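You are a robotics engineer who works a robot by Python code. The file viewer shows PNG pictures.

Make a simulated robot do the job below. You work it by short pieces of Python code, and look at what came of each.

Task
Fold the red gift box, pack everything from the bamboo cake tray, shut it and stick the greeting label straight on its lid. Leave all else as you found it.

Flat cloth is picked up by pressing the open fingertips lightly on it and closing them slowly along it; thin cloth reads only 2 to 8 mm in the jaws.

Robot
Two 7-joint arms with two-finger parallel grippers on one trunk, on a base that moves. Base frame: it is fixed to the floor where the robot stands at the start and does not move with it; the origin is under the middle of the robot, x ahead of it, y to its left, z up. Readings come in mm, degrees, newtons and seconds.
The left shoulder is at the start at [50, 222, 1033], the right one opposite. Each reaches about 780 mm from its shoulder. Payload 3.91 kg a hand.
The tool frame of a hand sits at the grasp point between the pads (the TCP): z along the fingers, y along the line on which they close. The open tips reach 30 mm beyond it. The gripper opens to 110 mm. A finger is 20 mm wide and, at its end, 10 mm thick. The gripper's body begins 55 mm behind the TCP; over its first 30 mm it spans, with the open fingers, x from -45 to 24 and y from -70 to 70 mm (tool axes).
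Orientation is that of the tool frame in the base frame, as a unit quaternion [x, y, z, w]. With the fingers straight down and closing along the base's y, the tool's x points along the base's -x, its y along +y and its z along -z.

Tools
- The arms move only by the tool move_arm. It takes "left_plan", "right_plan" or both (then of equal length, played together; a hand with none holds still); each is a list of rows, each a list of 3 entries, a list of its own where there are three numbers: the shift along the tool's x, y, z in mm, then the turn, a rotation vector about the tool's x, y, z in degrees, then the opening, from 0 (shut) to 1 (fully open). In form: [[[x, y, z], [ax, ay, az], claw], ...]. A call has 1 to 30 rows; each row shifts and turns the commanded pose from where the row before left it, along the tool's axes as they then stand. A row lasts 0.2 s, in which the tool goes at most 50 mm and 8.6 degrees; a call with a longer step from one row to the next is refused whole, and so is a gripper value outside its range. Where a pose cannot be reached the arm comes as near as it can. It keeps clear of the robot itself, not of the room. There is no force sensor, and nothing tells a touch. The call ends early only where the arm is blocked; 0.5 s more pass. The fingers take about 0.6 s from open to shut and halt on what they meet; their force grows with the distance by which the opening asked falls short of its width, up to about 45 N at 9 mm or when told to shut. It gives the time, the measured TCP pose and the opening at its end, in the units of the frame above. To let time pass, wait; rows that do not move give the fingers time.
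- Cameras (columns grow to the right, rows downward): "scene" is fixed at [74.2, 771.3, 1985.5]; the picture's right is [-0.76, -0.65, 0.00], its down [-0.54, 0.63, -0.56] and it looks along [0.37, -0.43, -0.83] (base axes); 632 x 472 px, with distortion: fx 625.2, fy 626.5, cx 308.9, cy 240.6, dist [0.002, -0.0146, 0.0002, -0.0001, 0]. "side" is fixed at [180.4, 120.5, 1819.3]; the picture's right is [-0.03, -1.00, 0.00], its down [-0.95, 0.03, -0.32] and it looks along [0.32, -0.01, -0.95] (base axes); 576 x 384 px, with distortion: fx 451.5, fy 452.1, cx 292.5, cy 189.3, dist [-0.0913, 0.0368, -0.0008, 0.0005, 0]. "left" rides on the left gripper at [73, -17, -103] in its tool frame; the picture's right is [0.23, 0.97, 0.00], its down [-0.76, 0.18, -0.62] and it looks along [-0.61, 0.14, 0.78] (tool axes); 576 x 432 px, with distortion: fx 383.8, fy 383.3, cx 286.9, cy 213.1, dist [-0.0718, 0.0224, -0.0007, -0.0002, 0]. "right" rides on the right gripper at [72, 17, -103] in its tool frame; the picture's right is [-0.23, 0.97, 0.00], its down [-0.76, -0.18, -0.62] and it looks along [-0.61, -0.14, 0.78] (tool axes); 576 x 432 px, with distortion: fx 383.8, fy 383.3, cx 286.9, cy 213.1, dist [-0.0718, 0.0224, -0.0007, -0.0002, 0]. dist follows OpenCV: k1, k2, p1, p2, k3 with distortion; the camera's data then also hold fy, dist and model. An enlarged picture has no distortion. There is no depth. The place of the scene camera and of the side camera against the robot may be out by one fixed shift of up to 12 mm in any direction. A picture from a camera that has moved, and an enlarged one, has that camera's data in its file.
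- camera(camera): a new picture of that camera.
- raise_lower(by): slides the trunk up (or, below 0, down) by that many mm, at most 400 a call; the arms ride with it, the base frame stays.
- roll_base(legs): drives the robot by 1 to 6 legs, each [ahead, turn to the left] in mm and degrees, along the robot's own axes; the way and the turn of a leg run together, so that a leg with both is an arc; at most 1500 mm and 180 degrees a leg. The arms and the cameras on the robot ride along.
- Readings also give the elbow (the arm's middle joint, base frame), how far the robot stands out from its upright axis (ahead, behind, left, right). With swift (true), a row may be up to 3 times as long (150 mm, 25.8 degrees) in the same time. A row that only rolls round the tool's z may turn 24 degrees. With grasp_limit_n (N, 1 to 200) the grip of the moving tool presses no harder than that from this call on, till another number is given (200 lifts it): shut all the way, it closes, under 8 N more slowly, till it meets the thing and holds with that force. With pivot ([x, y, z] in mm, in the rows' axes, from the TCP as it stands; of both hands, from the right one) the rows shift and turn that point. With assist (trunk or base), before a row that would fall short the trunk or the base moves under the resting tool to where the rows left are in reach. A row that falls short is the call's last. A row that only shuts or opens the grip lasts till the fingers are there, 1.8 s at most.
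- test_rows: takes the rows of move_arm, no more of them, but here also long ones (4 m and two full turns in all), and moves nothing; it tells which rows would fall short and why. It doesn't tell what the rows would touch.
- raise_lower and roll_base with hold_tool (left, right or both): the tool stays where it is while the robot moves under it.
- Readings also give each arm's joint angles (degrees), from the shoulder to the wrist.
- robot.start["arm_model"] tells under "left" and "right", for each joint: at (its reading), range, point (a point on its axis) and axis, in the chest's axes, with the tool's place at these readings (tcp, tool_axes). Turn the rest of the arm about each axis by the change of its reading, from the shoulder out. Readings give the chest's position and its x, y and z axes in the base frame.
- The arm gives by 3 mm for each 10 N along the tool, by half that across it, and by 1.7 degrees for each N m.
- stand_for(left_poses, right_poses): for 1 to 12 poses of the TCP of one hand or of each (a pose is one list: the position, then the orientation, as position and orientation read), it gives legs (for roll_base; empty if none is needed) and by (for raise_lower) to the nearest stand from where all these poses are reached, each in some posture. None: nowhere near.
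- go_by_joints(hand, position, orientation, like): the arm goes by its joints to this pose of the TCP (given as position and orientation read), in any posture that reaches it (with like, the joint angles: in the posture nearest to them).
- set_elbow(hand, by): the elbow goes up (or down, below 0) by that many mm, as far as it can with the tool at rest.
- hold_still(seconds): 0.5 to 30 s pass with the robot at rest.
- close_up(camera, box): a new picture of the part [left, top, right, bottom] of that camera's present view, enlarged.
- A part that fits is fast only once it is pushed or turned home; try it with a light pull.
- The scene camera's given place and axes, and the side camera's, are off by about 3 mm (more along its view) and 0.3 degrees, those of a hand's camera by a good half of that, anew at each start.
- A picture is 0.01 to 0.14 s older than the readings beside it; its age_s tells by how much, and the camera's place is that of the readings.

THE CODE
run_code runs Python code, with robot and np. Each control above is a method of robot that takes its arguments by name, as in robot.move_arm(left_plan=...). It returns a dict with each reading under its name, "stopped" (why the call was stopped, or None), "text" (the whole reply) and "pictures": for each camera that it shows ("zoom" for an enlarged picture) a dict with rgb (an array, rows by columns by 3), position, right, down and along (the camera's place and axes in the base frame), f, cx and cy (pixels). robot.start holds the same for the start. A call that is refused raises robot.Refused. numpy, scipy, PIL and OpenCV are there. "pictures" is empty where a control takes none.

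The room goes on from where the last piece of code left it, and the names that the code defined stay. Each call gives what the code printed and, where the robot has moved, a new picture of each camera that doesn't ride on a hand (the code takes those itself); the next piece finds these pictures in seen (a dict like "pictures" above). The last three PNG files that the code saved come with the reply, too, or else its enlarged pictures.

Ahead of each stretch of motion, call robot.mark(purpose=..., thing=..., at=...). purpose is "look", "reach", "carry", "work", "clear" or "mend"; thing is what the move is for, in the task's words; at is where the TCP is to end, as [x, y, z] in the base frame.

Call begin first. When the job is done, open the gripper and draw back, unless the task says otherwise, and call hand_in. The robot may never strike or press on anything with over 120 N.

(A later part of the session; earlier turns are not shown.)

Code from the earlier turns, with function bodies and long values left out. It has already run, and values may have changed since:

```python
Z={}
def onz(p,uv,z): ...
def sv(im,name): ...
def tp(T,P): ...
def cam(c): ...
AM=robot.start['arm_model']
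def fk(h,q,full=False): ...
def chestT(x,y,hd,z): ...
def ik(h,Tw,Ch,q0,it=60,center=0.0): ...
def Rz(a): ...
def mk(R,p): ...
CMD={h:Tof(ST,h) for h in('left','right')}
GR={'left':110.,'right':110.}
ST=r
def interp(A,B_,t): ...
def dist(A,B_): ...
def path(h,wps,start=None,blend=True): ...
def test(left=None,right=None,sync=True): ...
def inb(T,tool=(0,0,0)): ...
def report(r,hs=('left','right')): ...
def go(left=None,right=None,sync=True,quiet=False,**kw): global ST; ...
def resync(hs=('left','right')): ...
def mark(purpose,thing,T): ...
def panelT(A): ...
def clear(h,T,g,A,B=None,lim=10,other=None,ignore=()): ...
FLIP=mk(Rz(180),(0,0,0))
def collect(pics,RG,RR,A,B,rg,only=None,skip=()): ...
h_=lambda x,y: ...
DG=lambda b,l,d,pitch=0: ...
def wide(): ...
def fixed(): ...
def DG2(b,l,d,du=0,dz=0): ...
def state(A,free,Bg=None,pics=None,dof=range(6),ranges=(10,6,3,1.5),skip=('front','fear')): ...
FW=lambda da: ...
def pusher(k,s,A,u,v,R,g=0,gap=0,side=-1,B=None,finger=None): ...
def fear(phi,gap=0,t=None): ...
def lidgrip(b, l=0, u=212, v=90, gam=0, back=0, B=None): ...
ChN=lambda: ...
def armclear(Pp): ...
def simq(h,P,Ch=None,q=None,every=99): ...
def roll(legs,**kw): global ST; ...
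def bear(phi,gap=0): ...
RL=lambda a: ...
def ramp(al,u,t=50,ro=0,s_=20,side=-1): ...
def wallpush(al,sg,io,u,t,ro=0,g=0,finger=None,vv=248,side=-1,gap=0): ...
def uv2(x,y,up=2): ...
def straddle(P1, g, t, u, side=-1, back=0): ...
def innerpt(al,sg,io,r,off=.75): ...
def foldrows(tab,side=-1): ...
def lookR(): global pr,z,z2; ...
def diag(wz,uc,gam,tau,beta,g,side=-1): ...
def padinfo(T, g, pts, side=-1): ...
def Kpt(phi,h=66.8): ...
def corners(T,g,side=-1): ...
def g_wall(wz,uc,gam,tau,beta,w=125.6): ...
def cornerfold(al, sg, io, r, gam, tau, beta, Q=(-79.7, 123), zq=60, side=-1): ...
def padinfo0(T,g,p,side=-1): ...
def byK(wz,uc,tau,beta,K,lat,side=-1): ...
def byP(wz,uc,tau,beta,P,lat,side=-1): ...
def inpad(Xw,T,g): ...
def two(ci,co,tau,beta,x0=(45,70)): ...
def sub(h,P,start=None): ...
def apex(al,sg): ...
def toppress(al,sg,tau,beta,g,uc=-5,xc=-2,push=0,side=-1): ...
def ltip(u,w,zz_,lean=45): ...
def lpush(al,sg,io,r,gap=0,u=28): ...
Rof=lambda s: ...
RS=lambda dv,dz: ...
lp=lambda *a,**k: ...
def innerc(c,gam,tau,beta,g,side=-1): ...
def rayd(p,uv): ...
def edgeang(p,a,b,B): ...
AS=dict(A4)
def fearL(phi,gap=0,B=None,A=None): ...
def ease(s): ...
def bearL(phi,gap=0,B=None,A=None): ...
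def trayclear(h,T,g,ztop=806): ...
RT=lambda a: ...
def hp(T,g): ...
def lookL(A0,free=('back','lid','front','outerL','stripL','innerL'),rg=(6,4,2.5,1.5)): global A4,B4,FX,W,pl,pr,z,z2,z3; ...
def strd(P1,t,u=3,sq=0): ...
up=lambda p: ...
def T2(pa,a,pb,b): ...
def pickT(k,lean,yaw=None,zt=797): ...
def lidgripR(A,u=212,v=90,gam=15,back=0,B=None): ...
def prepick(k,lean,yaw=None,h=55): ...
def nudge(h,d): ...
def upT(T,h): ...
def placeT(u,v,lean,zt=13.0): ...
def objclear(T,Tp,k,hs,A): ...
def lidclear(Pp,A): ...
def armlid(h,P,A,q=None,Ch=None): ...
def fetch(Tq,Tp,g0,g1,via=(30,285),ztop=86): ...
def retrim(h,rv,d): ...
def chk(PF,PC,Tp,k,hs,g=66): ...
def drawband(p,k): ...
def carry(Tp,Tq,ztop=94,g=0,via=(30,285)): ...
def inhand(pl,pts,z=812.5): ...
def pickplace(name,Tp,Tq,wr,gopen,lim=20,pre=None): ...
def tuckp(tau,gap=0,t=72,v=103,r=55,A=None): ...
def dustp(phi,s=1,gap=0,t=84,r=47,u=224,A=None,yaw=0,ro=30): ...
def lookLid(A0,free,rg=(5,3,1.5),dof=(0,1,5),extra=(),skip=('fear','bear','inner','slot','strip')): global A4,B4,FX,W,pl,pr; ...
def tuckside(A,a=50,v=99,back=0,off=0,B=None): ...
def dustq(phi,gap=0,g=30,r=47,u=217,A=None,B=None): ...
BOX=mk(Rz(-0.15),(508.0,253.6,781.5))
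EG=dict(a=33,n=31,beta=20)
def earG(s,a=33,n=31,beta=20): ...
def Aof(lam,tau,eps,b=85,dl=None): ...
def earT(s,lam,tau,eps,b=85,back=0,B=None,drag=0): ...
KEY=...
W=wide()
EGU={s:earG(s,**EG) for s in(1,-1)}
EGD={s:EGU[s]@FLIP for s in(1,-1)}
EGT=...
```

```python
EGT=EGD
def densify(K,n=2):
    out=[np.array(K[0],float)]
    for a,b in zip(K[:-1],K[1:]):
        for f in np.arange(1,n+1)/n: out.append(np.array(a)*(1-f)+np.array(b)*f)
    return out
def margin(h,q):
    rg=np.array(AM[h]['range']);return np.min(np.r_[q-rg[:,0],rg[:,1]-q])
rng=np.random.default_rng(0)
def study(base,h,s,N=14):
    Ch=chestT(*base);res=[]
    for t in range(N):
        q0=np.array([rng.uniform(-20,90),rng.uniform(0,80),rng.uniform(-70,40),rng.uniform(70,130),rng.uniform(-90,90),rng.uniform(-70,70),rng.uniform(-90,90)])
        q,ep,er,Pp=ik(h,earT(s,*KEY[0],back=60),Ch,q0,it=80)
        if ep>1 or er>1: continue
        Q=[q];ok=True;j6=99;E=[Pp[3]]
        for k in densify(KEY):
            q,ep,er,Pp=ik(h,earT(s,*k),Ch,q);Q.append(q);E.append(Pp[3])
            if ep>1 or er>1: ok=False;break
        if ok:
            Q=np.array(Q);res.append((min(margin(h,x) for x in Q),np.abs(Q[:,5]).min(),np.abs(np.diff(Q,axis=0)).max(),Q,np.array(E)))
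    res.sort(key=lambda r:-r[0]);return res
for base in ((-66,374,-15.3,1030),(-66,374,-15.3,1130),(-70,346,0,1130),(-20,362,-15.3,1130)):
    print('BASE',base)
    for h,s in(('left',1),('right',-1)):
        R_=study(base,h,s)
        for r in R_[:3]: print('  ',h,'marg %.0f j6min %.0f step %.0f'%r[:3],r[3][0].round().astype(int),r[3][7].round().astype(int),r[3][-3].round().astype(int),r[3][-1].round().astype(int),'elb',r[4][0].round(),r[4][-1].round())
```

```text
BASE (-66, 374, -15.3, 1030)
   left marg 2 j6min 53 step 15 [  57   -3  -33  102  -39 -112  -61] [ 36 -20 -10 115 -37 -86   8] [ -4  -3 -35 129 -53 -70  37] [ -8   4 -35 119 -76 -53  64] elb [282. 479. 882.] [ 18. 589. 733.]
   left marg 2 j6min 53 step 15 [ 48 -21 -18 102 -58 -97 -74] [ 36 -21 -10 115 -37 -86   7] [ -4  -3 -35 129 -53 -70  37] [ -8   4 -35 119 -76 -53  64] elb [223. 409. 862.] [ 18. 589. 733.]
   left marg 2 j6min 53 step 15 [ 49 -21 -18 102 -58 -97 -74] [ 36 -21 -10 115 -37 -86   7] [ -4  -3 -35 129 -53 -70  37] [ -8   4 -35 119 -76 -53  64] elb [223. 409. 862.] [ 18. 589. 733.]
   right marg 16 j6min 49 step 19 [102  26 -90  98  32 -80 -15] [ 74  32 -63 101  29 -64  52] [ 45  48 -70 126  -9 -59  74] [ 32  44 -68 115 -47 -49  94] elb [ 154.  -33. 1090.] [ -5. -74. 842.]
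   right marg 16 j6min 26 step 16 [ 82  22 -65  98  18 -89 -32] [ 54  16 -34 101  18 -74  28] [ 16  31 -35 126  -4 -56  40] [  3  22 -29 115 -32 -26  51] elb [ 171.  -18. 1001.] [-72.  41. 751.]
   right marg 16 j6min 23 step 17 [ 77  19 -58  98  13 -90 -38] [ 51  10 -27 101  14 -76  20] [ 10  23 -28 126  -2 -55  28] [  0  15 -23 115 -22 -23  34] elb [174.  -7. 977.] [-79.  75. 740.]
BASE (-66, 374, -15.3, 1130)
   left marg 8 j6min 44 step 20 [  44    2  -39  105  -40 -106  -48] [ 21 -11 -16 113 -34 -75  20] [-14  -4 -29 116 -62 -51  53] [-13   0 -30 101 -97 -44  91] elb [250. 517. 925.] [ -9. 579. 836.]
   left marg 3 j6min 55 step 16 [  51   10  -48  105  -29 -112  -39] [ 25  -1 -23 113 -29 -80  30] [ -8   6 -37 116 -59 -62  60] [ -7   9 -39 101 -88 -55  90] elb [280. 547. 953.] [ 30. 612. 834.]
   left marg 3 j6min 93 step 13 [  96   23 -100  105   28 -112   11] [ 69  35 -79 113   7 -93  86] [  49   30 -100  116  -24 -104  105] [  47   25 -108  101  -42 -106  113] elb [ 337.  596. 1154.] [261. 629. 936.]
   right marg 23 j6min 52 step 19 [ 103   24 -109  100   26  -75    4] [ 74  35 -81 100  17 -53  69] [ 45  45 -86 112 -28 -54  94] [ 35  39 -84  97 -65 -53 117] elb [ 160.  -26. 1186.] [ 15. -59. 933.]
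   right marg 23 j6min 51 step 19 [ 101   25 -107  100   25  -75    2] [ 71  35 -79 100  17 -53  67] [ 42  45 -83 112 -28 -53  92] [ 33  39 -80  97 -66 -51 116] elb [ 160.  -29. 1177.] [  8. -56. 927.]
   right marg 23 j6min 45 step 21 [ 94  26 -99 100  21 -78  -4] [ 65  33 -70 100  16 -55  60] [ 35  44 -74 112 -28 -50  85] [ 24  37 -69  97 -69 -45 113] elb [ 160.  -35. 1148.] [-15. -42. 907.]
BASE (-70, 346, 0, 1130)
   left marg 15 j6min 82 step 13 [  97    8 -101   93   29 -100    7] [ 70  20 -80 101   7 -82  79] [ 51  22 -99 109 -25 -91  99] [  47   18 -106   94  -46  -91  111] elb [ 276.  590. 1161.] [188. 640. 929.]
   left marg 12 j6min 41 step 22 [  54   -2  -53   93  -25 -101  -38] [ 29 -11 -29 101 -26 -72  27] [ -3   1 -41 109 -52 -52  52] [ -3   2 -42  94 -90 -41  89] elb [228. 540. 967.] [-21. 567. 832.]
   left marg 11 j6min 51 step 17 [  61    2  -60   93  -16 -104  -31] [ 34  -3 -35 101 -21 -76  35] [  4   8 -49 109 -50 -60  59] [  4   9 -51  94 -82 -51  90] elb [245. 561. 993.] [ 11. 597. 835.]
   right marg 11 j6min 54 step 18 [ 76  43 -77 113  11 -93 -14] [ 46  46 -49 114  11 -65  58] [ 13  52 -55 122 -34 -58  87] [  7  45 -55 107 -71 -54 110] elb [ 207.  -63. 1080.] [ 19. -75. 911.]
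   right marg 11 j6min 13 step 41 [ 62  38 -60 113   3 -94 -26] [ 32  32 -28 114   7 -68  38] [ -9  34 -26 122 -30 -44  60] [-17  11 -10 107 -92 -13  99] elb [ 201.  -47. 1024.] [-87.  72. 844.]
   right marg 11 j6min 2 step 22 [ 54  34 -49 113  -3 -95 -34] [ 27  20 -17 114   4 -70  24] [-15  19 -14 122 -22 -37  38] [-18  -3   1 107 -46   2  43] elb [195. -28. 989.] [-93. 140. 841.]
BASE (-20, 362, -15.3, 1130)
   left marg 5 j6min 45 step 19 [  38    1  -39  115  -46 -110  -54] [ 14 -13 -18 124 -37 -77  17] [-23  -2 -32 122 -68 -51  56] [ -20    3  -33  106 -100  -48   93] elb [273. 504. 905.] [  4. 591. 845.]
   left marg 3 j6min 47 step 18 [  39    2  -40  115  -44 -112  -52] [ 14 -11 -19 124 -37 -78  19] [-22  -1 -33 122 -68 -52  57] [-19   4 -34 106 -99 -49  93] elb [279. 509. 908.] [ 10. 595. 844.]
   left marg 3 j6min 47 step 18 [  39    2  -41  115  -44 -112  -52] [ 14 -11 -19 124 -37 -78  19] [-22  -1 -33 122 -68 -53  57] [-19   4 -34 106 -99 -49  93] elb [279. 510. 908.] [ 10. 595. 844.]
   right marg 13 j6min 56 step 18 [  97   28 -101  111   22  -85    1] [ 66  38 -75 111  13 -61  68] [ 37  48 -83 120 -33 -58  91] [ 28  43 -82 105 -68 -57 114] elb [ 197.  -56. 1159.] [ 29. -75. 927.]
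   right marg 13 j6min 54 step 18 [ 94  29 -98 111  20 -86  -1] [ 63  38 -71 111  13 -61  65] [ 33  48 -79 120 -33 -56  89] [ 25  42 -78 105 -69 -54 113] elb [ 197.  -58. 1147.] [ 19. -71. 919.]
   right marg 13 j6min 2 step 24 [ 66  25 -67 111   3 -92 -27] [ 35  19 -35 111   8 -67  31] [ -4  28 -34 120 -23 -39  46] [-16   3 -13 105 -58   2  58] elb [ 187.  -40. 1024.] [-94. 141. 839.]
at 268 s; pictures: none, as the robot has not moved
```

```python
def back_base(d,turn=0):
    x,y,hd=ST['robot x, y, heading']
    for i in range(50):
        a=np.radians(hd+turn*(i+.5)/50);x-=d/50*np.cos(a);y-=d/50*np.sin(a)
    return x,y,hd+turn
for d,turn,z in ((260,0,1030),(260,0,1130),(260,0,1200),(260,8,1130),(260,15,1130),(260,15,1200),(300,8,1030),(300,8,1130)):
    base=(*back_base(d,turn),z);print('BASE',d,turn,np.round(base))
    for h,s in(('left',1),('right',-1)):
        R_=study(base,h,s,N=10)
        for r in R_[:2]: print('  ',h,'marg %.0f j6min %.0f step %.0f'%r[:3],r[3][0].round().astype(int),r[3][7].round().astype(int),r[3][-3].round().astype(int),r[3][-1].round().astype(int),'elb',r[4][0].round(),r[4][-1].round())
```

```text
BASE 260 0 [-104.  385.  -15. 1030.]
   left marg 2 j6min 61 step 13 [  68    7  -45   93  -19 -113  -44] [ 44  -5 -19 105 -24 -89  24] [  8   4 -37 123 -45 -77  44] [  4  10 -40 113 -68 -61  68] elb [280. 533. 934.] [ 49. 613. 737.]
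   left marg 2 j6min 95 step 13 [  96   21  -83   93   24 -111  -10] [ 69  27 -58 105   9 -95  65] [  57   31  -86  123  -14 -105   91] [  55   30  -97  113  -36 -103   99] elb [ 299.  594. 1064.] [247. 654. 872.]
   right marg 24 j6min 40 step 21 [100  23 -88  88  31 -75 -20] [ 74  27 -60  90  30 -59  45] [ 44  44 -64 118  -5 -54  68] [ 29  38 -58 108 -44 -40  88] elb [ 128.   -9. 1079.] [-35. -42. 823.]
   right marg 24 j6min 25 step 16 [ 86  20 -69  88  20 -81 -32] [ 60  17 -39  90  21 -67  28] [ 24  32 -39 118  -1 -53  43] [ 11  22 -31 108 -32 -25  54] elb [ 139.   -0. 1018.] [-74.  39. 759.]
BASE 260 0 [-104.  385.  -15. 1130.]
   left marg 11 j6min 49 step 18 [  52    6  -44   95  -30 -104  -40] [ 29  -4 -19 104 -29 -75  28] [ -4   1 -31 110 -56 -57  56] [ -3   4 -34  95 -88 -49  90] elb [242. 540. 958.] [  5. 593. 832.]
   left marg 5 j6min 69 step 13 [  66   16  -63   95   -9 -110  -23] [ 38  13 -36 104 -17 -83  48] [ 12  18 -51 110 -47 -75  72] [ 11  18 -56  95 -72 -69  94] elb [ 280.  580. 1019.] [ 89. 642. 850.]
   right marg 27 j6min 0 step 18 [ 66  18 -61  90   3 -77 -34] [ 43  10 -29  89  11 -57  19] [  8  18 -27 105  -7 -34  28] [  1   4 -15  90 -26   0  30] elb [ 124.   12. 1024.] [-94. 135. 833.]
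   right marg 27 j6min 0 step 17 [ 64  17 -58  90   1 -77 -37] [ 42   7 -26  89   9 -58  16] [  6  15 -24 105  -5 -34  22] [  1   4 -15  90 -19   0  23] elb [ 123.   19. 1013.] [-94. 135. 833.]
BASE 260 0 [-104.  385.  -15. 1200.]
   left marg 13 j6min 54 step 16 [  49   12  -53   92  -26 -102  -27] [ 26   6 -28  99 -28 -69  44] [  0   8 -38  97 -61 -57  75] [  3   8 -43  78 -91 -57 107] elb [ 238.  568. 1017.] [ 40. 602. 905.]
   left marg 13 j6min 81 step 14 [  91   19 -108   92   25 -102   16] [ 67  32 -87  99   2 -81  93] [  47   25 -102   97  -25  -92  113] [  43   18 -107   78  -41  -96  124] elb [ 301.  585. 1199.] [209. 607. 985.]
   right marg 35 j6min 15 step 45 [ 77  23 -89  87   8 -71 -10] [ 51  24 -58  84   9 -44  49] [ 17  29 -50  92 -35 -30  74] [  13   19  -43   73 -111  -26  137] elb [ 126.   -8. 1138.] [-62.  57. 924.]
   right marg 24 j6min 3 step 18 [ 52  14 -52  87 -11 -70 -38] [ 33   3 -21  84   6 -48   9] [  2   8 -19  92  -3 -20  12] [  3   1 -13  73  -9  14  10] elb [ 100.   40. 1028.] [-80. 147. 904.]
BASE 260 8 [-108.  367.   -7. 1130.]
   left marg 18 j6min 80 step 14 [  99   12 -105   88   31  -97    9] [ 75  25 -84  97  10 -80  84] [  56   24 -101  106  -19  -92  104] [  52   19 -108   91  -39  -94  115] elb [ 265.  586. 1171.] [200. 632. 947.]
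   left marg 14 j6min 47 step 19 [  58    3  -51   88  -23 -101  -35] [ 34  -5 -26  97 -25 -73  32] [  3   3 -38 106 -51 -57  56] [  3   4 -40  91 -85 -47  90] elb [226. 547. 981.] [ -1. 587. 833.]
   right marg 25 j6min 46 step 21 [ 89  32 -92  97  18 -79  -9] [ 61  38 -63  97  16 -55  58] [ 30  47 -66 110 -27 -50  86] [ 21  39 -62  96 -68 -46 113] elb [ 155.  -34. 1125.] [-13. -45. 908.]
   right marg 25 j6min 44 step 22 [ 87  32 -90  97  17 -79 -10] [ 60  37 -61  97  16 -55  56] [ 28  46 -63 110 -27 -50  84] [ 19  38 -58  96 -69 -44 111] elb [ 155.  -34. 1118.] [-20. -40. 902.]
BASE 260 15 [-110.  351.   -0. 1130.]
   left marg 24 j6min 74 step 14 [ 100    5 -107   82   33  -91    8] [ 77  18 -86  91  12 -74  83] [  58   19 -102  102  -18  -86  103] [  53   15 -109   87  -39  -88  116] elb [ 235.  576. 1178.] [171. 630. 949.]
   left marg 20 j6min 76 step 13 [ 92   6 -96  82  23 -95   0] [ 66  16 -73  91   4 -76  72] [ 46  21 -89 102 -26 -82  93] [ 42  17 -95  87 -50 -81 108] elb [ 239.  584. 1137.] [136. 640. 915.]
   right marg 20 j6min 57 step 17 [ 92  40 -96 103  19 -83  -5] [ 64  48 -69 104  15 -58  68] [ 35  54 -76 115 -29 -59  97] [ 28  47 -76 100 -62 -61 117] elb [ 178.  -49. 1136.] [ 44. -78. 942.]
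   right marg 20 j6min 0 step 24 [ 62  34 -57 103   2 -88 -30] [ 35  26 -24 104   8 -64  31] [ -4  27 -21 115 -22 -40  48] [-10  -1   0 100 -62   0  61] elb [ 169.  -26. 1019.] [-94. 133. 834.]
BASE 260 15 [-110.  351.   -0. 1200.]
   left marg 21 j6min 53 step 17 [ 63   3 -71  80 -11 -94 -17] [ 39   4 -46  86 -19 -65  52] [ 14  10 -56  89 -52 -56  78] [ 16   7 -60  70 -84 -56 111] elb [ 209.  570. 1069.] [ 31. 590. 916.]
   left marg 18 j6min 41 step 22 [ 53  -1 -58  80 -24 -90 -27] [ 32  -5 -33  86 -26 -60  40] [  4   1 -41  89 -59 -45  68] [  9   1 -47  70 -97 -47 111] elb [ 186.  549. 1032.] [ -1. 566. 907.]
   right marg 27 j6min 14 step 46 [ 58  36 -65 101  -3 -82 -20] [ 32  31 -34  99   2 -53  43] [ -3  27 -27 102 -39 -32  67] [  -4   18  -24   84 -111  -26  130] elb [ 156.  -32. 1075.] [-61.  43. 914.]
   right marg 21 j6min 3 step 17 [ 35  17 -30 101 -21 -76 -48] [ 22  -2   0  99  -1 -54  -1] [-10  -1   0 102   0 -20  -1] [-8 -1  0 84  0 14 -1] elb [119.  51. 976.] [-81. 132. 902.]
BASE 300 8 [-147.  375.   -7. 1030.]
   left marg 15 j6min 55 step 14 [ 75   0 -50  74 -12 -99 -38] [ 53  -6 -24  87 -18 -80  29] [ 19   3 -39 111 -37 -72  45] [ 15   6 -43 101 -62 -55  68] elb [217. 534. 967.] [ 21. 596. 746.]
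   left marg 11 j6min 78 step 13 [ 91   8 -75  74  14 -99 -20] [ 66  12 -50  87   3 -83  52] [ 42  20 -65 111 -22 -87  71] [ 38  21 -72 101 -47 -78  86] elb [ 228.  572. 1039.] [122. 655. 811.]
   right marg 27 j6min 41 step 21 [ 96  28 -83  84  27 -76 -24] [ 71  31 -55  87  28 -60  42] [ 40  47 -57 115  -5 -55  68] [ 26  40 -51 105 -44 -41  89] elb [ 128.   -5. 1060.] [-33. -45. 823.]
   right marg 27 j6min 31 step 20 [ 88  26 -71  84  21 -79 -31] [ 63  25 -41  87  23 -64  33] [ 28  39 -41 115  -3 -54  53] [ 14  29 -33 105 -39 -31  69] elb [ 134.    1. 1026.] [-61.   3. 777.]
BASE 300 8 [-147.  375.   -7. 1130.]
   left marg 20 j6min 74 step 13 [ 86  10 -88  76  16 -95  -6] [ 63  18 -64  86   1 -74  68] [ 41  22 -78  98 -28 -80  89] [ 38  18 -84  83 -52 -77 106] elb [ 228.  582. 1112.] [120. 639. 905.]
   left marg 20 j6min 51 step 17 [ 65   3 -56  76 -15 -95 -29] [ 43  -1 -31  86 -20 -70  39] [ 13   6 -42  98 -46 -60  62] [ 13   6 -46  83 -78 -51  92] elb [ 204.  553. 1015.] [ 11. 596. 843.]
   right marg 34 j6min 46 step 20 [  98   27 -105   86   25  -69   -3] [ 72  36 -76  85  20 -47  63] [ 43  46 -76 102 -24 -48  92] [ 33  38 -72  88 -64 -47 119] elb [ 128.   -5. 1162.] [ -9. -37. 928.]
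   right marg 25 j6min 0 step 18 [ 62  21 -52  86  -1 -76 -38] [ 42  10 -20  85   8 -57  15] [  6  14 -17 102  -6 -34  23] [  3   2  -7  88 -22   0  24] elb [ 118.   27. 1009.] [-94. 135. 834.]
at 268 s; pictures: none, as the robot has not moved
```

```python
AS.update(tearL=0,tearR=0)
PRr=[(dustq(a,gap=gp),30) for a,gp in((134,0),(113,0),(92,0),(72,4))]
Te=PRr[-1][0];Te2=mk(Te[:3,:3],Te[:3,3]+np.array([-35,-30,8]))
PRr+=path('right',[(Te2,30,30)],start=PRr[-1])
for (T,g),a in zip(PRr,(134,113,92,77,77,77,77)): print('R',inb(T,(0,0,30)).round(),clear('right',T,g,{**AS,'dustR':a},lim=12))
L0=CMD['left'];dx=L0[:3,0]
L1=L0@mk(np.eye(3),(48,0,0));L2=mk(L1[:3,:3],L1[:3,3]+np.array([-8,-115,5]))
PLr=[(L0,GR['left'])]*3+[(L0,16)]+path('left',[(L1,16,24,14),(L2,24,40)],start=(L0,16))
print(GR,dx)
for T,g in PLr[3:]: print('L',inb(T,(0,0,30)).round(),clear('left',T,g,AS,lim=12,other=('right',PRr[-1][0],30)))
qL=simq('left',PLr);qR=simq('right',PRr)
for f in np.linspace(0,1,8):
    Ch=chestT(*back_base(280*f,14*f),1030);Ch[:3,3]+=ChN()[:3,3]-np.r_[ST['robot x, y, heading'][:2],1030]
    o=[]
    for h,q,P in(('left',qL,PLr),('right',qR,PRr)):
        T,Pp,_=fk(h,q,True);Pp=tp(Ch,Pp);o.append((armclear(Pp),Pp[3].round(),clear(h,Ch@np.linalg.inv(ChN())@P[-1][0],P[-1][1],AS,lim=25)))
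    print(round(f,2),o)
print(test(PLr,PRr,sync=False))
```

```text
R [ 33. -80. 145.] {'tip+1>dustR': 0.0}
R [ 25. -94. 146.] {'tip+1>dustR': 0.0}
R [  23. -110.  146.] {'tip+1>dustR': 0.0}
R [  27. -131.  146.] {'tip+1>dustR': 8.4}
R [  10. -146.  150.] {}
R [  -8. -161.  154.] {}
{'left': 0, 'right': 30} [-0.9 -0.   0.4]
L [ 51.  99. 242.] {'tip+1>tuckL': 7.6, 'fin+1>tuckL': 9.7, 'tip-1>tuckL': 6.8, 'fin-1>tuckL': 9.0, 'tip+1>dustL': 8.1, 'fin+1>dustL': 5.5, 'tip+1>tearL': 7.7, 'fin+1>tearL': 7.7, 'tip-1>tearL': 6.8, 'fin-1>tearL': 6.8, 'rail>tearL': 4.6}
L [ 29.  99. 250.] {'tip+1>tuckL': 7.7, 'fin+1>tuckL': 9.7, 'tip-1>tuckL': 6.8, 'fin-1>tuckL': 9.0, 'tip+1>tearL': 7.7, 'fin+1>tearL': 7.7, 'tip-1>tearL': 6.8, 'fin-1>tearL': 6.8}
L [  9.  95. 258.] {}
L [  3.  62. 260.] {'motor>tearL': 10.1}
L [  1.  23. 262.] {'rail>tuckL': 9.4, 'house>tuckL': 11.5, 'motor>tuckL': 10.9, 'motor>tearL': 0.0}
L [ -2. -16. 264.] {'motor>tuckL': 0.6, 'flange>tuckL': 8.9, 'motor>tearL': 0.6, 'flange>tearL': 3.2}
   left 8 [  81   67  -76  136  -42    9 -115] err 0 0 elbow [ 453.  740. 1013.]
   arm clearance {}
   right 5 [ 64  60 -70  94 -15  73 -87] err 0 0 elbow [ 218. -192.  963.]
   arm clearance {}
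0.0 [({}, array([ 453.,  740., 1013.]), {'rail>tuckL': 12.4, 'house>tuckL': 14.5, 'motor>tuckL': 0.6, 'flange>tuckL': 8.9, 'motor>dustL': 23.0, 'house>tearL': 18.5, 'motor>tearL': 0.6, 'flange>tearL': 3.2, 'wrist>tearL': 19.3}), ({}, array([ 218., -192.,  963.]), {})]
0.14 [({}, array([ 400.,  760., 1013.]), {}), ({}, array([ 197., -179.,  963.]), {})]
0.29 [({}, array([ 345.,  778., 1013.]), {}), ({}, array([ 176., -167.,  963.]), {})]
0.43 [({}, array([ 290.,  795., 1013.]), {}), ({}, array([ 154., -156.,  963.]), {})]
0.57 [({'wall': 33}, array([ 235.,  809., 1013.]), {}), ({}, array([ 132., -146.,  963.]), {})]
0.71 [({'wall': 21}, array([ 179.,  822., 1013.]), {}), ({}, array([ 109., -136.,  963.]), {})]
0.86 [({'wall': 10}, array([ 122.,  832., 1013.]), {}), ({}, array([  86., -127.,  963.]), {})]
1.0 [({'wall': 1}, array([  65.,  841., 1013.]), {}), ({}, array([  63., -119.,  963.]), {})]
9 rows: every row is in reach
at 268 s; pictures: scene, side
```

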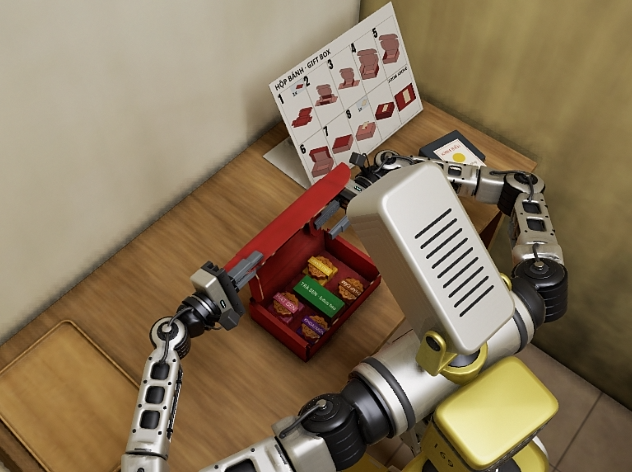

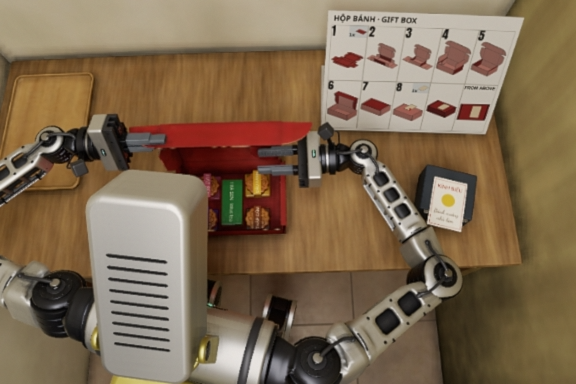

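```python
S=cam('scene');D=cam('side')
for uv in((631,471),(631,400),(560,471),(600,430),(631,380)): print('scene',uv,onz(S,np.array(uv,float),0).round())
for uv in((100,383),(300,383),(430,383)): print('side',uv,onz(D,np.array(uv,float),0).round())
print([(k,np.round(v['along'],2).tolist(),np.round(v['position']).tolist()) for k,v in Z.items() if isinstance(v,dict) and 'along' in v and v['along'][0]<-0.1])
for d,turn,z in ((280,15,1030),(300,15,1030),(260,15,1100)):
    base=(*back_base(d,turn),z);print('BASE',d,turn,np.round(base))
    for h,s in(('left',1),('right',-1)):
        R_=study(base,h,s,N=12)
        for r in R_[:3]: print('  ',h,'marg %.0f j6min %.0f step %.0f'%r[:3],r[3][0].round().astype(int),r[3][7].round().astype(int),r[3][-3].round().astype(int),r[3][-1].round().astype(int),'elb',r[4][0].round(),r[4][-1].round())
print(robot.start['text'][:1500])
```

```text
scene (631, 471) [-333. -263.    0.]
scene (631, 400) [-235. -476.    0.]
scene (560, 471) [-168. -120.    0.]
scene (600, 430) [-203. -318.    0.]
scene (631, 380) [-205. -542.    0.]
side (100, 383) [ 47. 858.   0.]
side (300, 383) [36. 97.  0.]
side (430, 383) [  18. -395.    0.]
[]
BASE 280 15 [-130.  354.   -0. 1030.]
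   left marg 22 j6min 74 step 15 [ 112    3 -105   74   45  -86   -2] [ 92  16 -86  87  27 -74  78] [  76   20 -103  111   -1  -91  102] [  71   16 -112  101  -24  -93  112] elb [ 199.  568. 1138.] [194. 641. 928.]
   left marg 15 j6min 56 step 14 [ 79  -3 -57  74  -5 -98 -34] [ 55  -6 -32  87 -12 -80  33] [ 23   5 -48 111 -33 -73  49] [ 19   8 -51 101 -59 -56  71] elb [214. 543. 984.] [ 27. 603. 753.]
   left marg 13 j6min 76 step 13 [ 93   3 -78  74  18 -97 -18] [ 68   8 -54  87   5 -81  53] [ 44  18 -70 111 -20 -85  72] [ 41  19 -77 101 -46 -76  87] elb [ 219.  571. 1050.] [112. 652. 814.]
   right marg 17 j6min 57 step 18 [ 97  38 -84  96  28 -84 -19] [ 70  43 -57 100  28 -65  52] [ 41  57 -64 125 -10 -63  80] [ 30  53 -64 115 -45 -57  99] elb [ 164.  -36. 1063.] [ 24. -94. 866.]
   right marg 17 j6min 54 step 19 [ 94  37 -80  96  26 -85 -22] [ 67  42 -52 100  26 -67  49] [ 35  56 -58 125  -9 -62  77] [ 25  51 -57 115 -46 -54  96] elb [ 166.  -34. 1051.] [ 12. -88. 851.]
   right marg 17 j6min 41 step 20 [ 85  35 -67  96  19 -88 -29] [ 57  34 -37 100  21 -71  38] [ 19  47 -37 125  -9 -60  61] [  8  38 -33 115 -45 -41  79] elb [ 172.  -26. 1015.] [-33. -44. 794.]
BASE 300 15 [-150.  357.   -0. 1030.]
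   left marg 18 j6min 76 step 14 [ 97   1 -84  67  24 -91 -16] [ 74   9 -61  81  11 -76  58] [ 52  19 -76 107 -15 -84  78] [ 48  18 -83  97 -41 -77  93] elb [ 197.  564. 1068.] [118. 653. 839.]
   left marg 18 j6min 76 step 14 [ 97   1 -84  67  23 -91 -16] [ 74   9 -61  81  11 -76  58] [ 52  19 -76 107 -15 -84  78] [ 48  18 -83  97 -41 -77  92] elb [ 197.  564. 1067.] [118. 653. 838.]
   left marg 17 j6min 75 step 14 [ 95   1 -80  67  20 -92 -18] [ 72   8 -57  81   8 -77  55] [ 48  18 -72 107 -17 -83  74] [ 45  18 -79  97 -43 -75  90] elb [ 198.  563. 1058.] [108. 651. 827.]
   right marg 21 j6min 57 step 18 [102  36 -91  91  31 -79 -17] [ 76  43 -65  94  30 -61  54] [ 49  57 -71 121  -8 -61  84] [ 38  53 -71 111 -44 -57 103] elb [ 146.  -25. 1081.] [ 25. -91. 880.]
   right marg 21 j6min 34 step 19 [ 83  32 -64  91  17 -86 -32] [ 57  30 -33  94  20 -70  33] [ 18  41 -32 121  -6 -57  53] [  7  31 -26 111 -42 -34  69] elb [ 158.  -12. 1007.] [-53. -11. 774.]
   right marg 21 j6min 30 step 18 [ 80  31 -60  91  14 -86 -35] [ 55  26 -28  94  17 -71  29] [ 15  36 -26 121  -6 -57  46] [  4  25 -20 111 -38 -30  60] elb [160.  -7. 995.] [-64.  16. 759.]
BASE 260 15 [-110.  351.   -0. 1100.]
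   left marg 16 j6min 48 step 18 [ 67  -1 -57  82 -14 -99 -33] [ 42  -6 -32  92 -19 -74  33] [ 11   4 -45 107 -43 -61  53] [  8   5 -47  93 -75 -48  83] elb [218. 549. 992.] [ -2. 587. 807.]
   left marg 16 j6min 71 step 13 [ 83   6 -79  82  11 -99 -14] [ 57  10 -55  92  -3 -78  56] [ 33  18 -70 107 -32 -78  76] [ 30  17 -76  93 -58 -71  95] elb [ 238.  582. 1070.] [ 92. 643. 852.]
   left marg 15 j6min 65 step 14 [  78    4  -73   82    3 -100  -19] [ 52   6 -47  92  -8 -78  49] [ 25  15 -62 107 -36 -73  69] [ 23  15 -67  93 -63 -65  91] elb [ 234.  576. 1045.] [ 64. 632. 834.]
   right marg 17 j6min 47 step 20 [ 81  39 -77 103  15 -87 -18] [ 53  42 -48 105  16 -64  51] [ 19  51 -51 120 -24 -56  79] [ 10  43 -48 106 -63 -47 103] elb [ 178.  -46. 1068.] [ -9. -62. 877.]
   right marg 17 j6min 8 step 19 [ 63  32 -52 103   3 -90 -35] [ 37  21 -19 105   8 -69  24] [ -4  23 -17 120 -15 -44  37] [-10   5  -5 106 -42  -8  46] elb [175. -17. 992.] [-93. 105. 804.]
   right marg 17 j6min 7 step 18 [ 58  28 -44 103  -2 -90 -41] [ 34  13 -11 105   5 -70  15] [ -6  13 -10 120 -10 -42  23] [-10   2  -3 106 -25  -7  26] elb [173.   0. 968.] [-94. 119. 804.]
clock: 0.0
left_position: [334.9, 225.7, 1080.6]
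left_orientation: [-0.001, 1.0, 0.0, 0.0]
left_width: 110.1
left_joint angles: [-13.8, 137.0, 42.5, 109.4, -40.5, 91.1, -136.1]
left_elbow: [117.3, 416.7, 1251.0]
right_position: [260.5, -100.1, 1086.0]
right_orientation: [0.001, 1.0, 0.001, 0.001]
right_width: 110.0
right_joint angles: [111.7, 29.6, -59.1, 116.3, -51.0, 115.2, -78.9]
right_elbow: [293.4, -354.7, 1143.9]
trunk travel left (down, up): [-275.0, 207.0]
robot x, y, heading: [0.1, -2.4, -0.1]
stands out: [383.0, 293.0, 489.0, 423.0]
chest position: [-0.4, 0.2, 1033.2]
chest axes: [[1.0, 0.0, 0.0], [0.0, 1.0, 0.0], [0.0, 0.0, 1.0]]
at 268 s; pictures: none, as the robot has not moved
```

```python
L1=L0@mk(np.eye(3),(46,0,0))
PLr=[(L0,GR['left'])]*3+[(L0,16)]+path('left',[(L1,16,24)],start=(L0,16))
qL=simq('left',PLr)
def swivel(h,T,Ch,q,dz):
    q=np.array(q,float);z0=tp(Ch,fk(h,q,True)[1])[3][2]
    for _ in range(400):
        Tq,P,A=fk(h,q,True);J=np.vstack([np.cross(A,Tq[:3,3]-P).T,200*A.T]);n=np.linalg.svd(J)[2][-1]
        e=z0+dz-tp(Ch,P)[3][2]
        if abs(e)<3: break
        g=fk(h,q+n,True)[1][3][2]-P[3][2]
        q=ik(h,T,Ch,q+np.sign(g*e)*n*1.0)[0]
    return q
for dz in(-150,120,160,200):
    q=swivel('left',L1,ChN(),qL,dz);o=[]
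    for f in np.linspace(0,1,4):
        Ch=chestT(*back_base(290*f,15*f),1030);Pp=tp(Ch,fk('left',q,True)[1]);o.append((armclear(Pp),Pp[3].round()))
    print(dz,q.round(),o)
ChF=chestT(*back_base(290,15),1030)
qU=swivel('left',L1,ChN(),qL,180)
QG={}
for h,s,q0,qs in(('left',1,[96,2,-81,70,21,-94,-17],qU),('right',-1,[100,37,-88,93,30,-81,-18],qR)):
    q,ep,er,Pp=ik(h,earT(s,*KEY[0],back=95),ChF,q0);QG[h]=q;print(h,q.round(),ep,er)
    for f in np.linspace(0,1,8):
        T,Pp,_=fk(h,qs*(1-f)+q*f,True);T=ChF@T;print('   ',tp(T,(0,0,30)).round(),tp(ChF,Pp)[[3,5]].round().tolist(),armclear(tp(ChF,Pp)),clear(h,T,24,AS,lim=30))
```

```text
left 5 [  58   93  -57  134    2   33 -159] err 0 0 elbow [ 341.  802. 1038.]
   arm clearance {}
-150 [ 149.   94. -145.  134.   -8.   34. -149.] [({}, array([ 340.,  802., 1012.])), ({'wall': 4}, array([ 203.,  839., 1012.])), ({'wall': -19}, array([  63.,  863., 1012.])), ({'wall': -31}, array([ -79.,  875., 1012.]))]
120 [  19.   98.  -20.  134.   14.   34. -170.] [({}, array([ 338.,  801., 1068.])), ({'wall': 5}, array([ 201.,  837., 1068.])), ({'wall': -18}, array([  61.,  861., 1068.])), ({'wall': -30}, array([ -80.,  873., 1068.]))]
160 [  19.   98.  -20.  134.   14.   34. -170.] [({}, array([ 338.,  801., 1068.])), ({'wall': 5}, array([ 201.,  837., 1068.])), ({'wall': -18}, array([  61.,  861., 1068.])), ({'wall': -30}, array([ -80.,  873., 1068.]))]
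200 [  19.   98.  -20.  134.   14.   34. -170.] [({}, array([ 338.,  801., 1068.])), ({'wall': 5}, array([ 201.,  837., 1068.])), ({'wall': -18}, array([  61.,  861., 1068.])), ({'wall': -30}, array([ -80.,  873., 1068.]))]
left [  96.    2.  -80.   77.   22. -100.  -16.] 1.4758255475866136e-05 2.5422685848135122e-06
    [ 205.  486. 1040.] [[-80.0, 873.0, 1068.0], [148.0, 699.0, 1040.0]] {'wall': -30} {}
    [ 315.  534. 1056.] [[-52.0, 872.0, 1004.0], [184.0, 708.0, 1023.0]] {'wall': -29} {}
    [ 406.  565. 1046.] [[-3.0, 854.0, 957.0], [229.0, 690.0, 1010.0]] {'wall': -10} {}
    [ 478.  557. 1021.] [[59.0, 818.0, 934.0], [276.0, 643.0, 1009.0]] {'wall': 25} {}
    [524. 514. 997.] [[121.0, 768.0, 937.0], [314.0, 572.0, 1026.0]] {} {}
    [541. 457. 990.] [[172.0, 707.0, 966.0], [333.0, 485.0, 1056.0]] {} {}
    [ 529.  407. 1007.] [[203.0, 639.0, 1013.0], [327.0, 390.0, 1092.0]] {} {'tip+1>tuckL': 18.6, 'tip-1>dustL': 28.9, 'tip+1>tearL': 9.3}
    [ 490.  373. 1050.] [[207.0, 567.0, 1067.0], [296.0, 299.0, 1124.0]] {} {}
right [102.  38. -88. 100.  31. -87. -17.] 6.813354666581134e-06 8.695828040781613e-07
    [256. 231. 935.] [[58.0, -116.0, 964.0], [313.0, 19.0, 947.0]] {} {}
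    [336. 266. 980.] [[77.0, -107.0, 972.0], [321.0, 47.0, 971.0]] {} {}
    [ 409.  277. 1019.] [[94.0, -97.0, 984.0], [325.0, 75.0, 997.0]] {} {}
    [ 469.  269. 1046.] [[109.0, -86.0, 999.0], [326.0, 103.0, 1023.0]] {} {}
    [ 511.  245. 1059.] [[123.0, -74.0, 1016.0], [324.0, 131.0, 1050.0]] {} {'tip+1>tuckL': 27.7, 'tip+1>tuckR': 21.9}
    [ 530.  212. 1058.] [[135.0, -62.0, 1036.0], [318.0, 158.0, 1076.0]] {} {'tip+1>tuckR': 11.0}
    [ 523.  174. 1053.] [[144.0, -49.0, 1058.0], [308.0, 184.0, 1101.0]] {} {'tip+1>tuckR': 20.3}
    [ 489.  134. 1050.] [[150.0, -36.0, 1081.0], [296.0, 210.0, 1124.0]] {} {}
at 268 s; pictures: none, as the robot has not moved
```

```python
def chain(h,P,Ch,q,A=None,other=None,verbose=0,B=None):
    A=A or AS;w={};mg=99;j6=99;st=0;Q=[];al=999
    for i,(T,g) in enumerate(P):
        qn,ep,er,Pp=ik(h,T,Ch,q);st=max(st,np.abs(qn-q).max());q=qn;Q.append(q)
        mg=min(mg,margin(h,q));j6=min(j6,abs(q[5]));al=min(al,lidclear(Pp,A))
        for k,v in {**armclear(Pp),**clear(h,T,g,A,lim=22,other=None if other is None else (other[0],)+tuple(other[1][min(i,len(other[1])-1)]))}.items():
            if v<w.get(k,(99,))[0]: w[k]=(v,i)
        if ep>1 or er>1: w['ERR']=(round(ep),i)
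        if verbose and i%verbose==0: print('     ',i,q.round().astype(int),'tip',tp(T,(0,0,30)).round(),'elbow',Pp[3].round())
    print(h,len(P),'rows end',q.round().astype(int),'marg %.0f j6min %.0f step %.0f armlid %.0f'%(mg,j6,st,al),'elbow',Pp[3].round(),w);return q
def wristT(R,Wp): return mk(R,np.array(Wp,float)+190*R[:,2])
def rollchk(h,q,T,g,d=290,turn=15):
    w={}
    for f in np.linspace(0,1,9):
        Ch=chestT(*back_base(d*f,turn*f),ST['chest position'][2]);Pp=tp(Ch,fk(h,q,True)[1]);Tw=Ch@np.linalg.inv(chestT(*back_base(0,0),ST['chest position'][2]))@T
        for k,v in {**armclear(Pp),**clear(h,Tw,g,AS,lim=25),'armlid':round(lidclear(Pp,AS))}.items(): w[k]=min(v,w.get(k,999))
    print('   roll',w,'elbow end',Pp[3].round());return Tw
L1=L0@mk(np.eye(3),(42,0,0));R0=L1[:3,:3];W1=tp(L1,(0,0,-190));print(W1)
for Wm,yw,rl in(((530,400,1140),30,60),((540,380,1140),40,80),((530,400,1140),10,80),((550,400,1150),50,90)):
    K=[]
    for f in np.linspace(0,1,13)[1:]:
        fz=1-(1-f)**2.5;fy=f**1.5;Wp=W1+(np.array(Wm)-W1)*np.array([fy,fy,fz])
        K.append((wristT(Rz(yw*fy)@R0@Rz(rl*fy),Wp),24))
    P=[(L0,16),(L0@mk(np.eye(3),(21,0,0)),16),(L1,16)]+K
    print(Wm,yw,rl);q=chain('left',P,ChN(),np.array(ST['left_joint angles']));rollchk('left',q,P[-1][0],24)
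```

```text
[ 519.7  572.7 1038.1]
(530, 400, 1140) 30 60
left 15 rows end [  96   51  -73  122 -139   33  -69] marg 11 j6min 17 step 19 armlid 64 elbow [ 507.  675. 1056.] {'tip+1>tuckL': (7.6, 0), 'fin+1>tuckL': (9.7, 0), 'tip-1>tuckL': (6.8, 0), 'fin-1>tuckL': (9.0, 0), 'tip+1>dustL': (8.1, 0), 'fin+1>dustL': (5.5, 0), 'tip+1>tearL': (7.7, 0), 'fin+1>tearL': (7.7, 0), 'tip-1>tearL': (6.8, 0), 'fin-1>tearL': (6.8, 0), 'rail>tearL': (4.6, 0), 'house>tearL': (19.4, 0)}
   roll {'armlid': 65} elbow end [ 113.  796. 1056.]
(540, 380, 1140) 40 80
left 15 rows end [  97   47  -76  119 -149   42  -82] marg 11 j6min 16 step 21 armlid 58 elbow [ 517.  657. 1062.] {'tip+1>tuckL': (7.6, 0), 'fin+1>tuckL': (9.7, 0), 'tip-1>tuckL': (6.8, 0), 'fin-1>tuckL': (9.0, 0), 'tip+1>dustL': (8.1, 0), 'fin+1>dustL': (5.5, 0), 'tip+1>tearL': (7.7, 0), 'fin+1>tearL': (7.7, 0), 'tip-1>tearL': (6.8, 0), 'fin-1>tearL': (6.8, 0), 'rail>tearL': (4.6, 0), 'house>tearL': (19.4, 0)}
   roll {'armlid': 58} elbow end [ 127.  781. 1062.]
(530, 400, 1140) 10 80
left 15 rows end [  98   51  -76  122 -106   17 -118] marg 11 j6min 16 step 13 armlid 65 elbow [ 505.  677. 1063.] {'tip+1>tuckL': (7.6, 0), 'fin+1>tuckL': (9.7, 0), 'tip-1>tuckL': (6.8, 0), 'fin-1>tuckL': (9.0, 0), 'tip+1>dustL': (8.1, 0), 'fin+1>dustL': (5.5, 0), 'tip+1>tearL': (7.7, 0), 'fin+1>tearL': (7.7, 0), 'tip-1>tearL': (6.8, 0), 'fin-1>tearL': (6.8, 0), 'rail>tearL': (4.6, 0), 'house>tearL': (19.4, 0)}
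   roll {'armlid': 65} elbow end [ 111.  797. 1063.]
(550, 400, 1150) 50 90
left 15 rows end [  99   50  -75  117 -150   47  -91] marg 11 j6min 19 step 21 armlid 71 elbow [ 508.  673. 1065.] {'tip+1>tuckL': (7.6, 0), 'fin+1>tuckL': (9.7, 0), 'tip-1>tuckL': (6.8, 0), 'fin-1>tuckL': (9.0, 0), 'tip+1>dustL': (8.1, 0), 'fin+1>dustL': (5.5, 0), 'tip+1>tearL': (7.7, 0), 'fin+1>tearL': (7.7, 0), 'tip-1>tearL': (6.8, 0), 'fin-1>tearL': (6.8, 0), 'rail>tearL': (4.6, 0), 'house>tearL': (19.4, 0)}
   roll {'armlid': 71} elbow end [ 114.  793. 1065.]
at 268 s; pictures: none, as the robot has not moved
```

```python
Wm=np.array((528,400,1135));K=[]
for f in np.linspace(0,1,10)[1:]:
    fz=1-(1-f)**2.2;fy=f**1.4;Wp=W1+(Wm-W1)*np.array([fy,fy,fz])
    K.append((wristT(R0@Rz(50*f**1.2),Wp),24))
PLr=[(L0,GR['left'])]*3+[(L0,8),(L0,16),(L0@mk(np.eye(3),(20,0,0)),16),(L1,16)]+K
q=chain('left',PLr[4:],ChN(),np.array(ST['left_joint angles']));rollchk('left',q,PLr[-1][0],24)
q=chain('right',PRr[3:],ChN(),np.array(ST['right_joint angles']));rollchk('right',q,PRr[-1][0],30)
print(max(dist(a[0],b[0])[1] for a,b in zip(PLr[:-1],PLr[1:])),max(dist(a[0],b[0])[0] for a,b in zip(PLr[:-1],PLr[1:])))
PRs=sub('right',PRr);print(len(PRs))
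t=test(PLr,PRs,sync=False);print(t)
if 'every row' in t:
    mark('clear','lid flaps of the red gift box',PLr[-1][0])
    go(PLr,PRs,sync=False)
    print(rollchk('left',np.array(ST['left_joint angles']),CMD['left'],24) is None,rollchk('right',np.array(ST['right_joint angles']),CMD['right'],30) is None)
    lookLid(AS,['back','lid','tuck','dustR','dustL'],rg=(8,5,3,1.5))
```

```text
left 12 rows end [  96   51  -74  123  -73   15 -121] marg 11 j6min 15 step 10 armlid 60 elbow [ 506.  677. 1057.] {'tip+1>tuckL': (7.6, 0), 'fin+1>tuckL': (9.7, 0), 'tip-1>tuckL': (6.8, 0), 'fin-1>tuckL': (9.0, 0), 'tip+1>dustL': (8.1, 0), 'fin+1>dustL': (5.5, 0), 'tip+1>tearL': (7.7, 0), 'fin+1>tearL': (7.7, 0), 'tip-1>tearL': (6.8, 0), 'fin-1>tearL': (6.8, 0), 'rail>tearL': (4.6, 0), 'house>tearL': (19.4, 0), 'rail>tuckL': (19.0, 6)}
   roll {'armlid': 61} elbow end [ 112.  797. 1057.]
right 3 rows end [ 64  60 -70  94 -15  73 -87] marg 42 j6min 70 step 9 armlid 146 elbow [ 218. -192.  963.] {'tip+1>dustR': (7.5, 0), 'tip-1>dustR': (19.5, 0)}
   roll {'armlid': 169} elbow end [  58. -116.  963.]
6.590280717281173 26.295908749440855
6
16 rows: every row is in reach
stopped None t 271.9 chest [149.0, 316.0, 1033.3] out [497.0, 293.0, 506.0, 538.0]
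  left tip(box) [ 19.6 -74.9 351.4] meas-cmd(box) [-0.7 -1.4 -2.1] ang 0.3 w 23.3 q [ 101   52  -81  123  -69   11 -125] elbow [502.8, 680.8, 1072.6]
  right tip(box) [  -7.6 -160.4  153.4] meas-cmd(box) [ 0.3  0.4 -0.3] ang 0.2 w 30.4 q [ 64  60 -72  94 -15  73 -88] elbow [218.4, -190.9, 964.4]
   roll {'armlid': 60} elbow end [ 108.  798. 1073.]
   roll {'armlid': 170} elbow end [  58. -117.  968.]
False False
pose [508.1 253.2 781.5] yaw 0.04 pitch 0.0 roll 0.0 {'back': 86.8, 'lid': -3.0, 'tuck': 74.2, 'dustR': 77.5, 'dustL': 73.8} n 375 med 0.27 {'frontL': 38, 'frontR': 63, 'dustL': 52, 'dustR': 13, 'tuckR': 65, 'tuckL': 14, 'tearR': 55, 'outerR': 2, 'outerL': 39, 'slot1R': 5, 'slot2R': 5}
[[-77.0, 123.3, 0.0], [-76.2, -124.7, 0.0], [76.4, 123.8, 0.0], [77.2, -124.2, 0.0]]
at 272 s; pictures: scene, side, a.png, b.png
```

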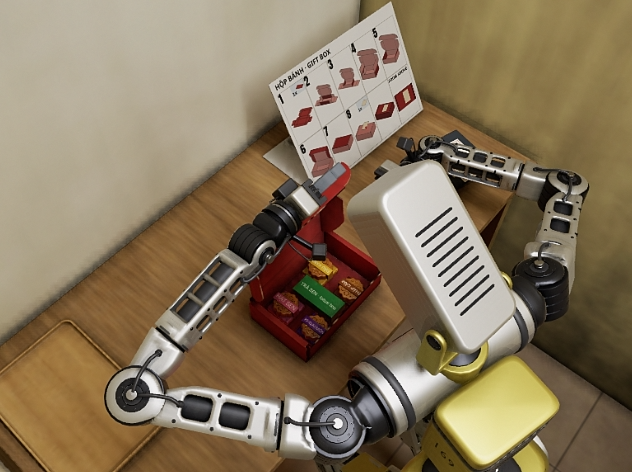

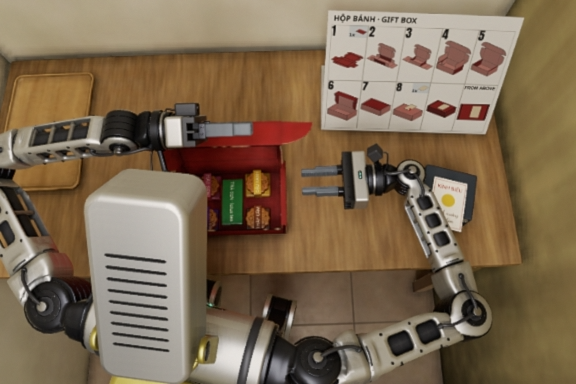

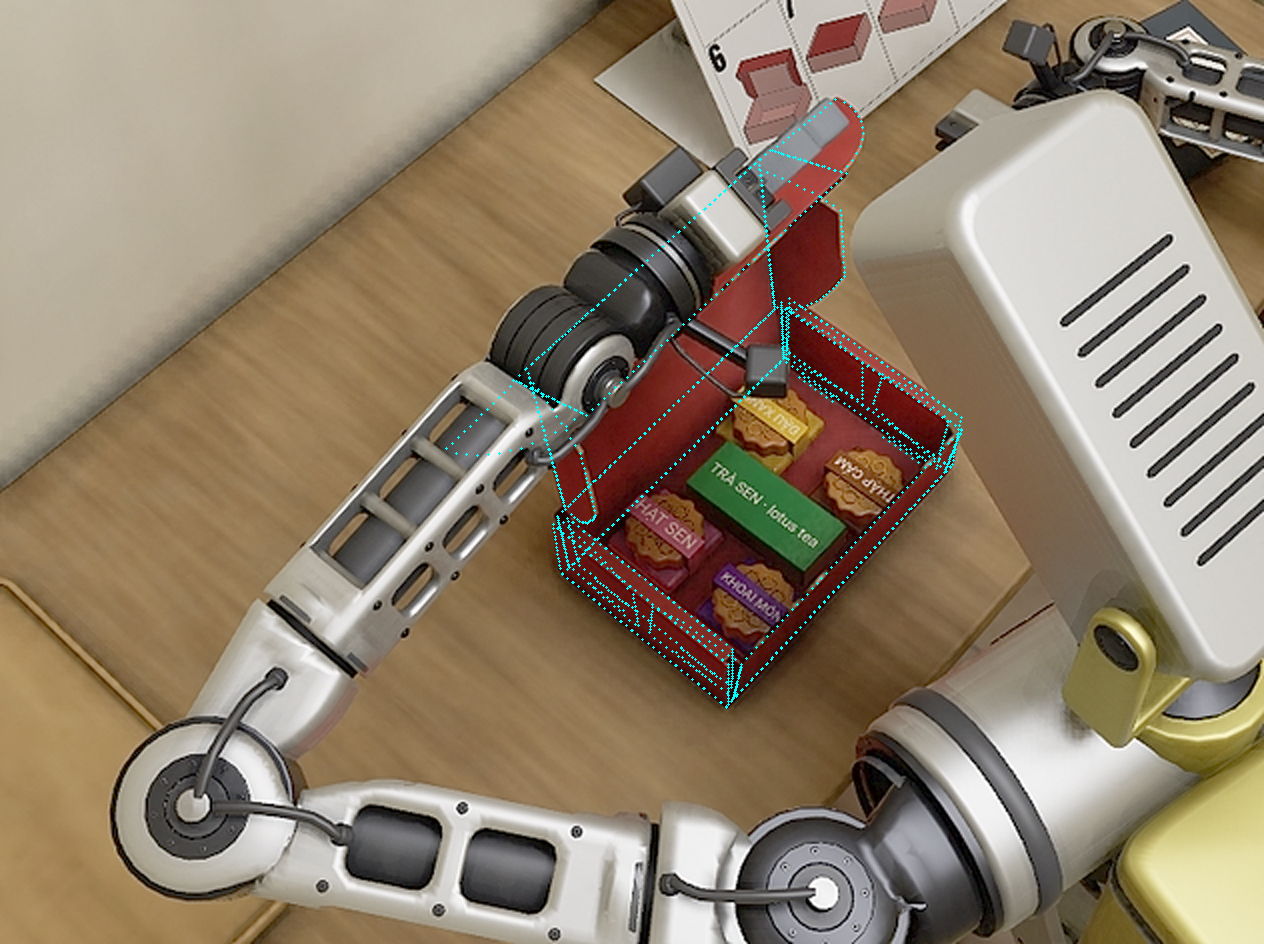

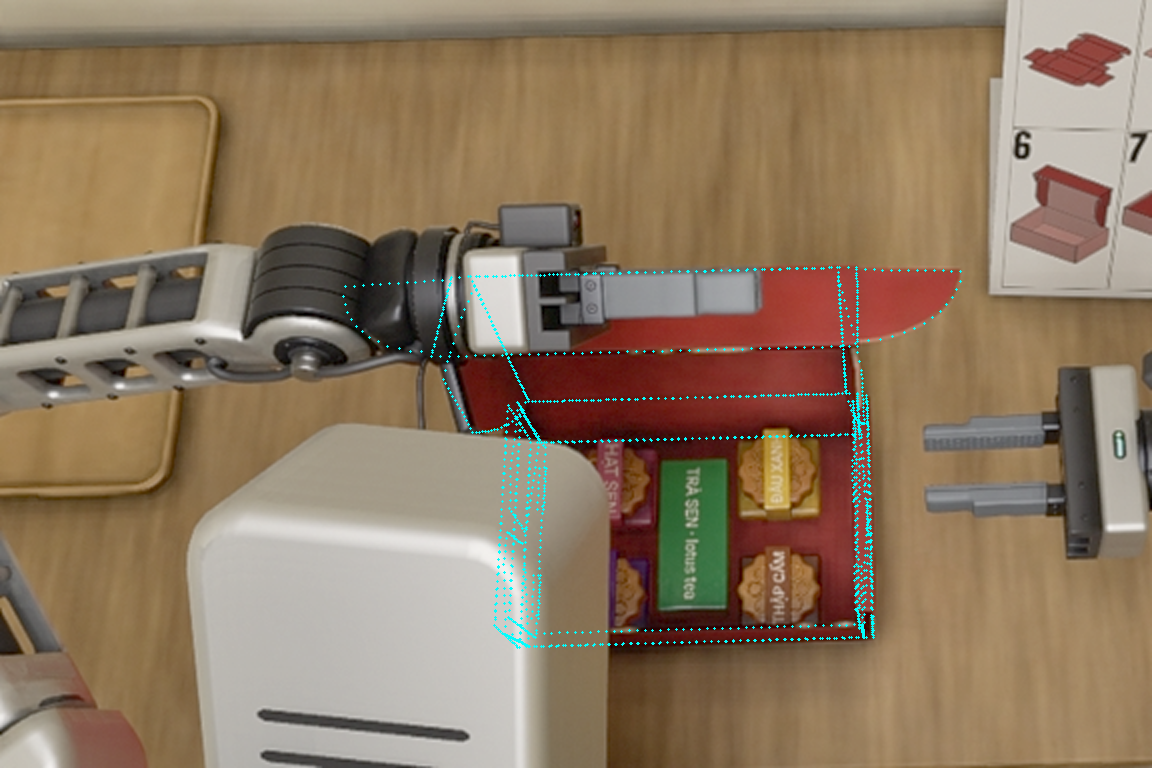

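```python
BOX=mk(Rz(0.0),(508.1,253.3,781.5));AS.update(back=86.5,lid=-2.6,tuck=74.2,dustR=77.5,dustL=73.8)
Tn=chestT(*back_base(290,15),1033)@np.linalg.inv(ChN())@CMD['left']
mark('reach','ears of the red gift box lid',Tn)
r=roll([[-290,15]]);resync();report(ST);print(ST['text'])
```

```text
base [146.6, 316.3, -15.3] -> [-142.6, 356.9, -0.7] None
stopped None t 274.1 chest [-143.1, 356.5, 1032.6] out [497.0, 293.0, 506.0, 538.0]
  left tip(box) [-250.1   66.1  351.7] meas-cmd(box) [0. 0. 0.] ang 0.0 w 23.3 q [ 101   52  -81  123  -69   11 -125] elbow [106.3, 798.7, 1076.1]
  right tip(box) [-253.5  -21.9  152.9] meas-cmd(box) [0. 0. 0.] ang 0.0 w 30.4 q [ 64  60 -72  94 -15  73 -88] elbow [54.0, -117.9, 966.1]
clock: 274.1
left_position: [250.3, 348.4, 1133.3]
left_orientation: [0.09, 0.702, -0.654, 0.267]
left_width: 23.3
left_joint angles: [100.8, 51.7, -80.8, 123.3, -69.1, 11.0, -124.7]
left_elbow: [106.3, 798.7, 1076.1]
right_position: [262.0, 202.4, 936.0]
right_orientation: [-0.468, -0.554, -0.399, 0.561]
right_width: 30.4
right_joint angles: [64.2, 60.2, -71.5, 94.0, -14.7, 72.7, -87.9]
right_elbow: [54.0, -117.9, 966.1]
trunk travel left (down, up): [-275.0, 207.0]
robot x, y, heading: [-142.6, 356.9, -0.7]
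stands out: [497.0, 293.0, 506.0, 538.0]
chest position: [-143.1, 356.5, 1032.6]
chest axes: [[1.0, -0.0076, 0.0001], [0.0076, 1.0, 0.0001], [-0.0001, -0.0001, 1.0]]
at 274 s; pictures: scene, side
```

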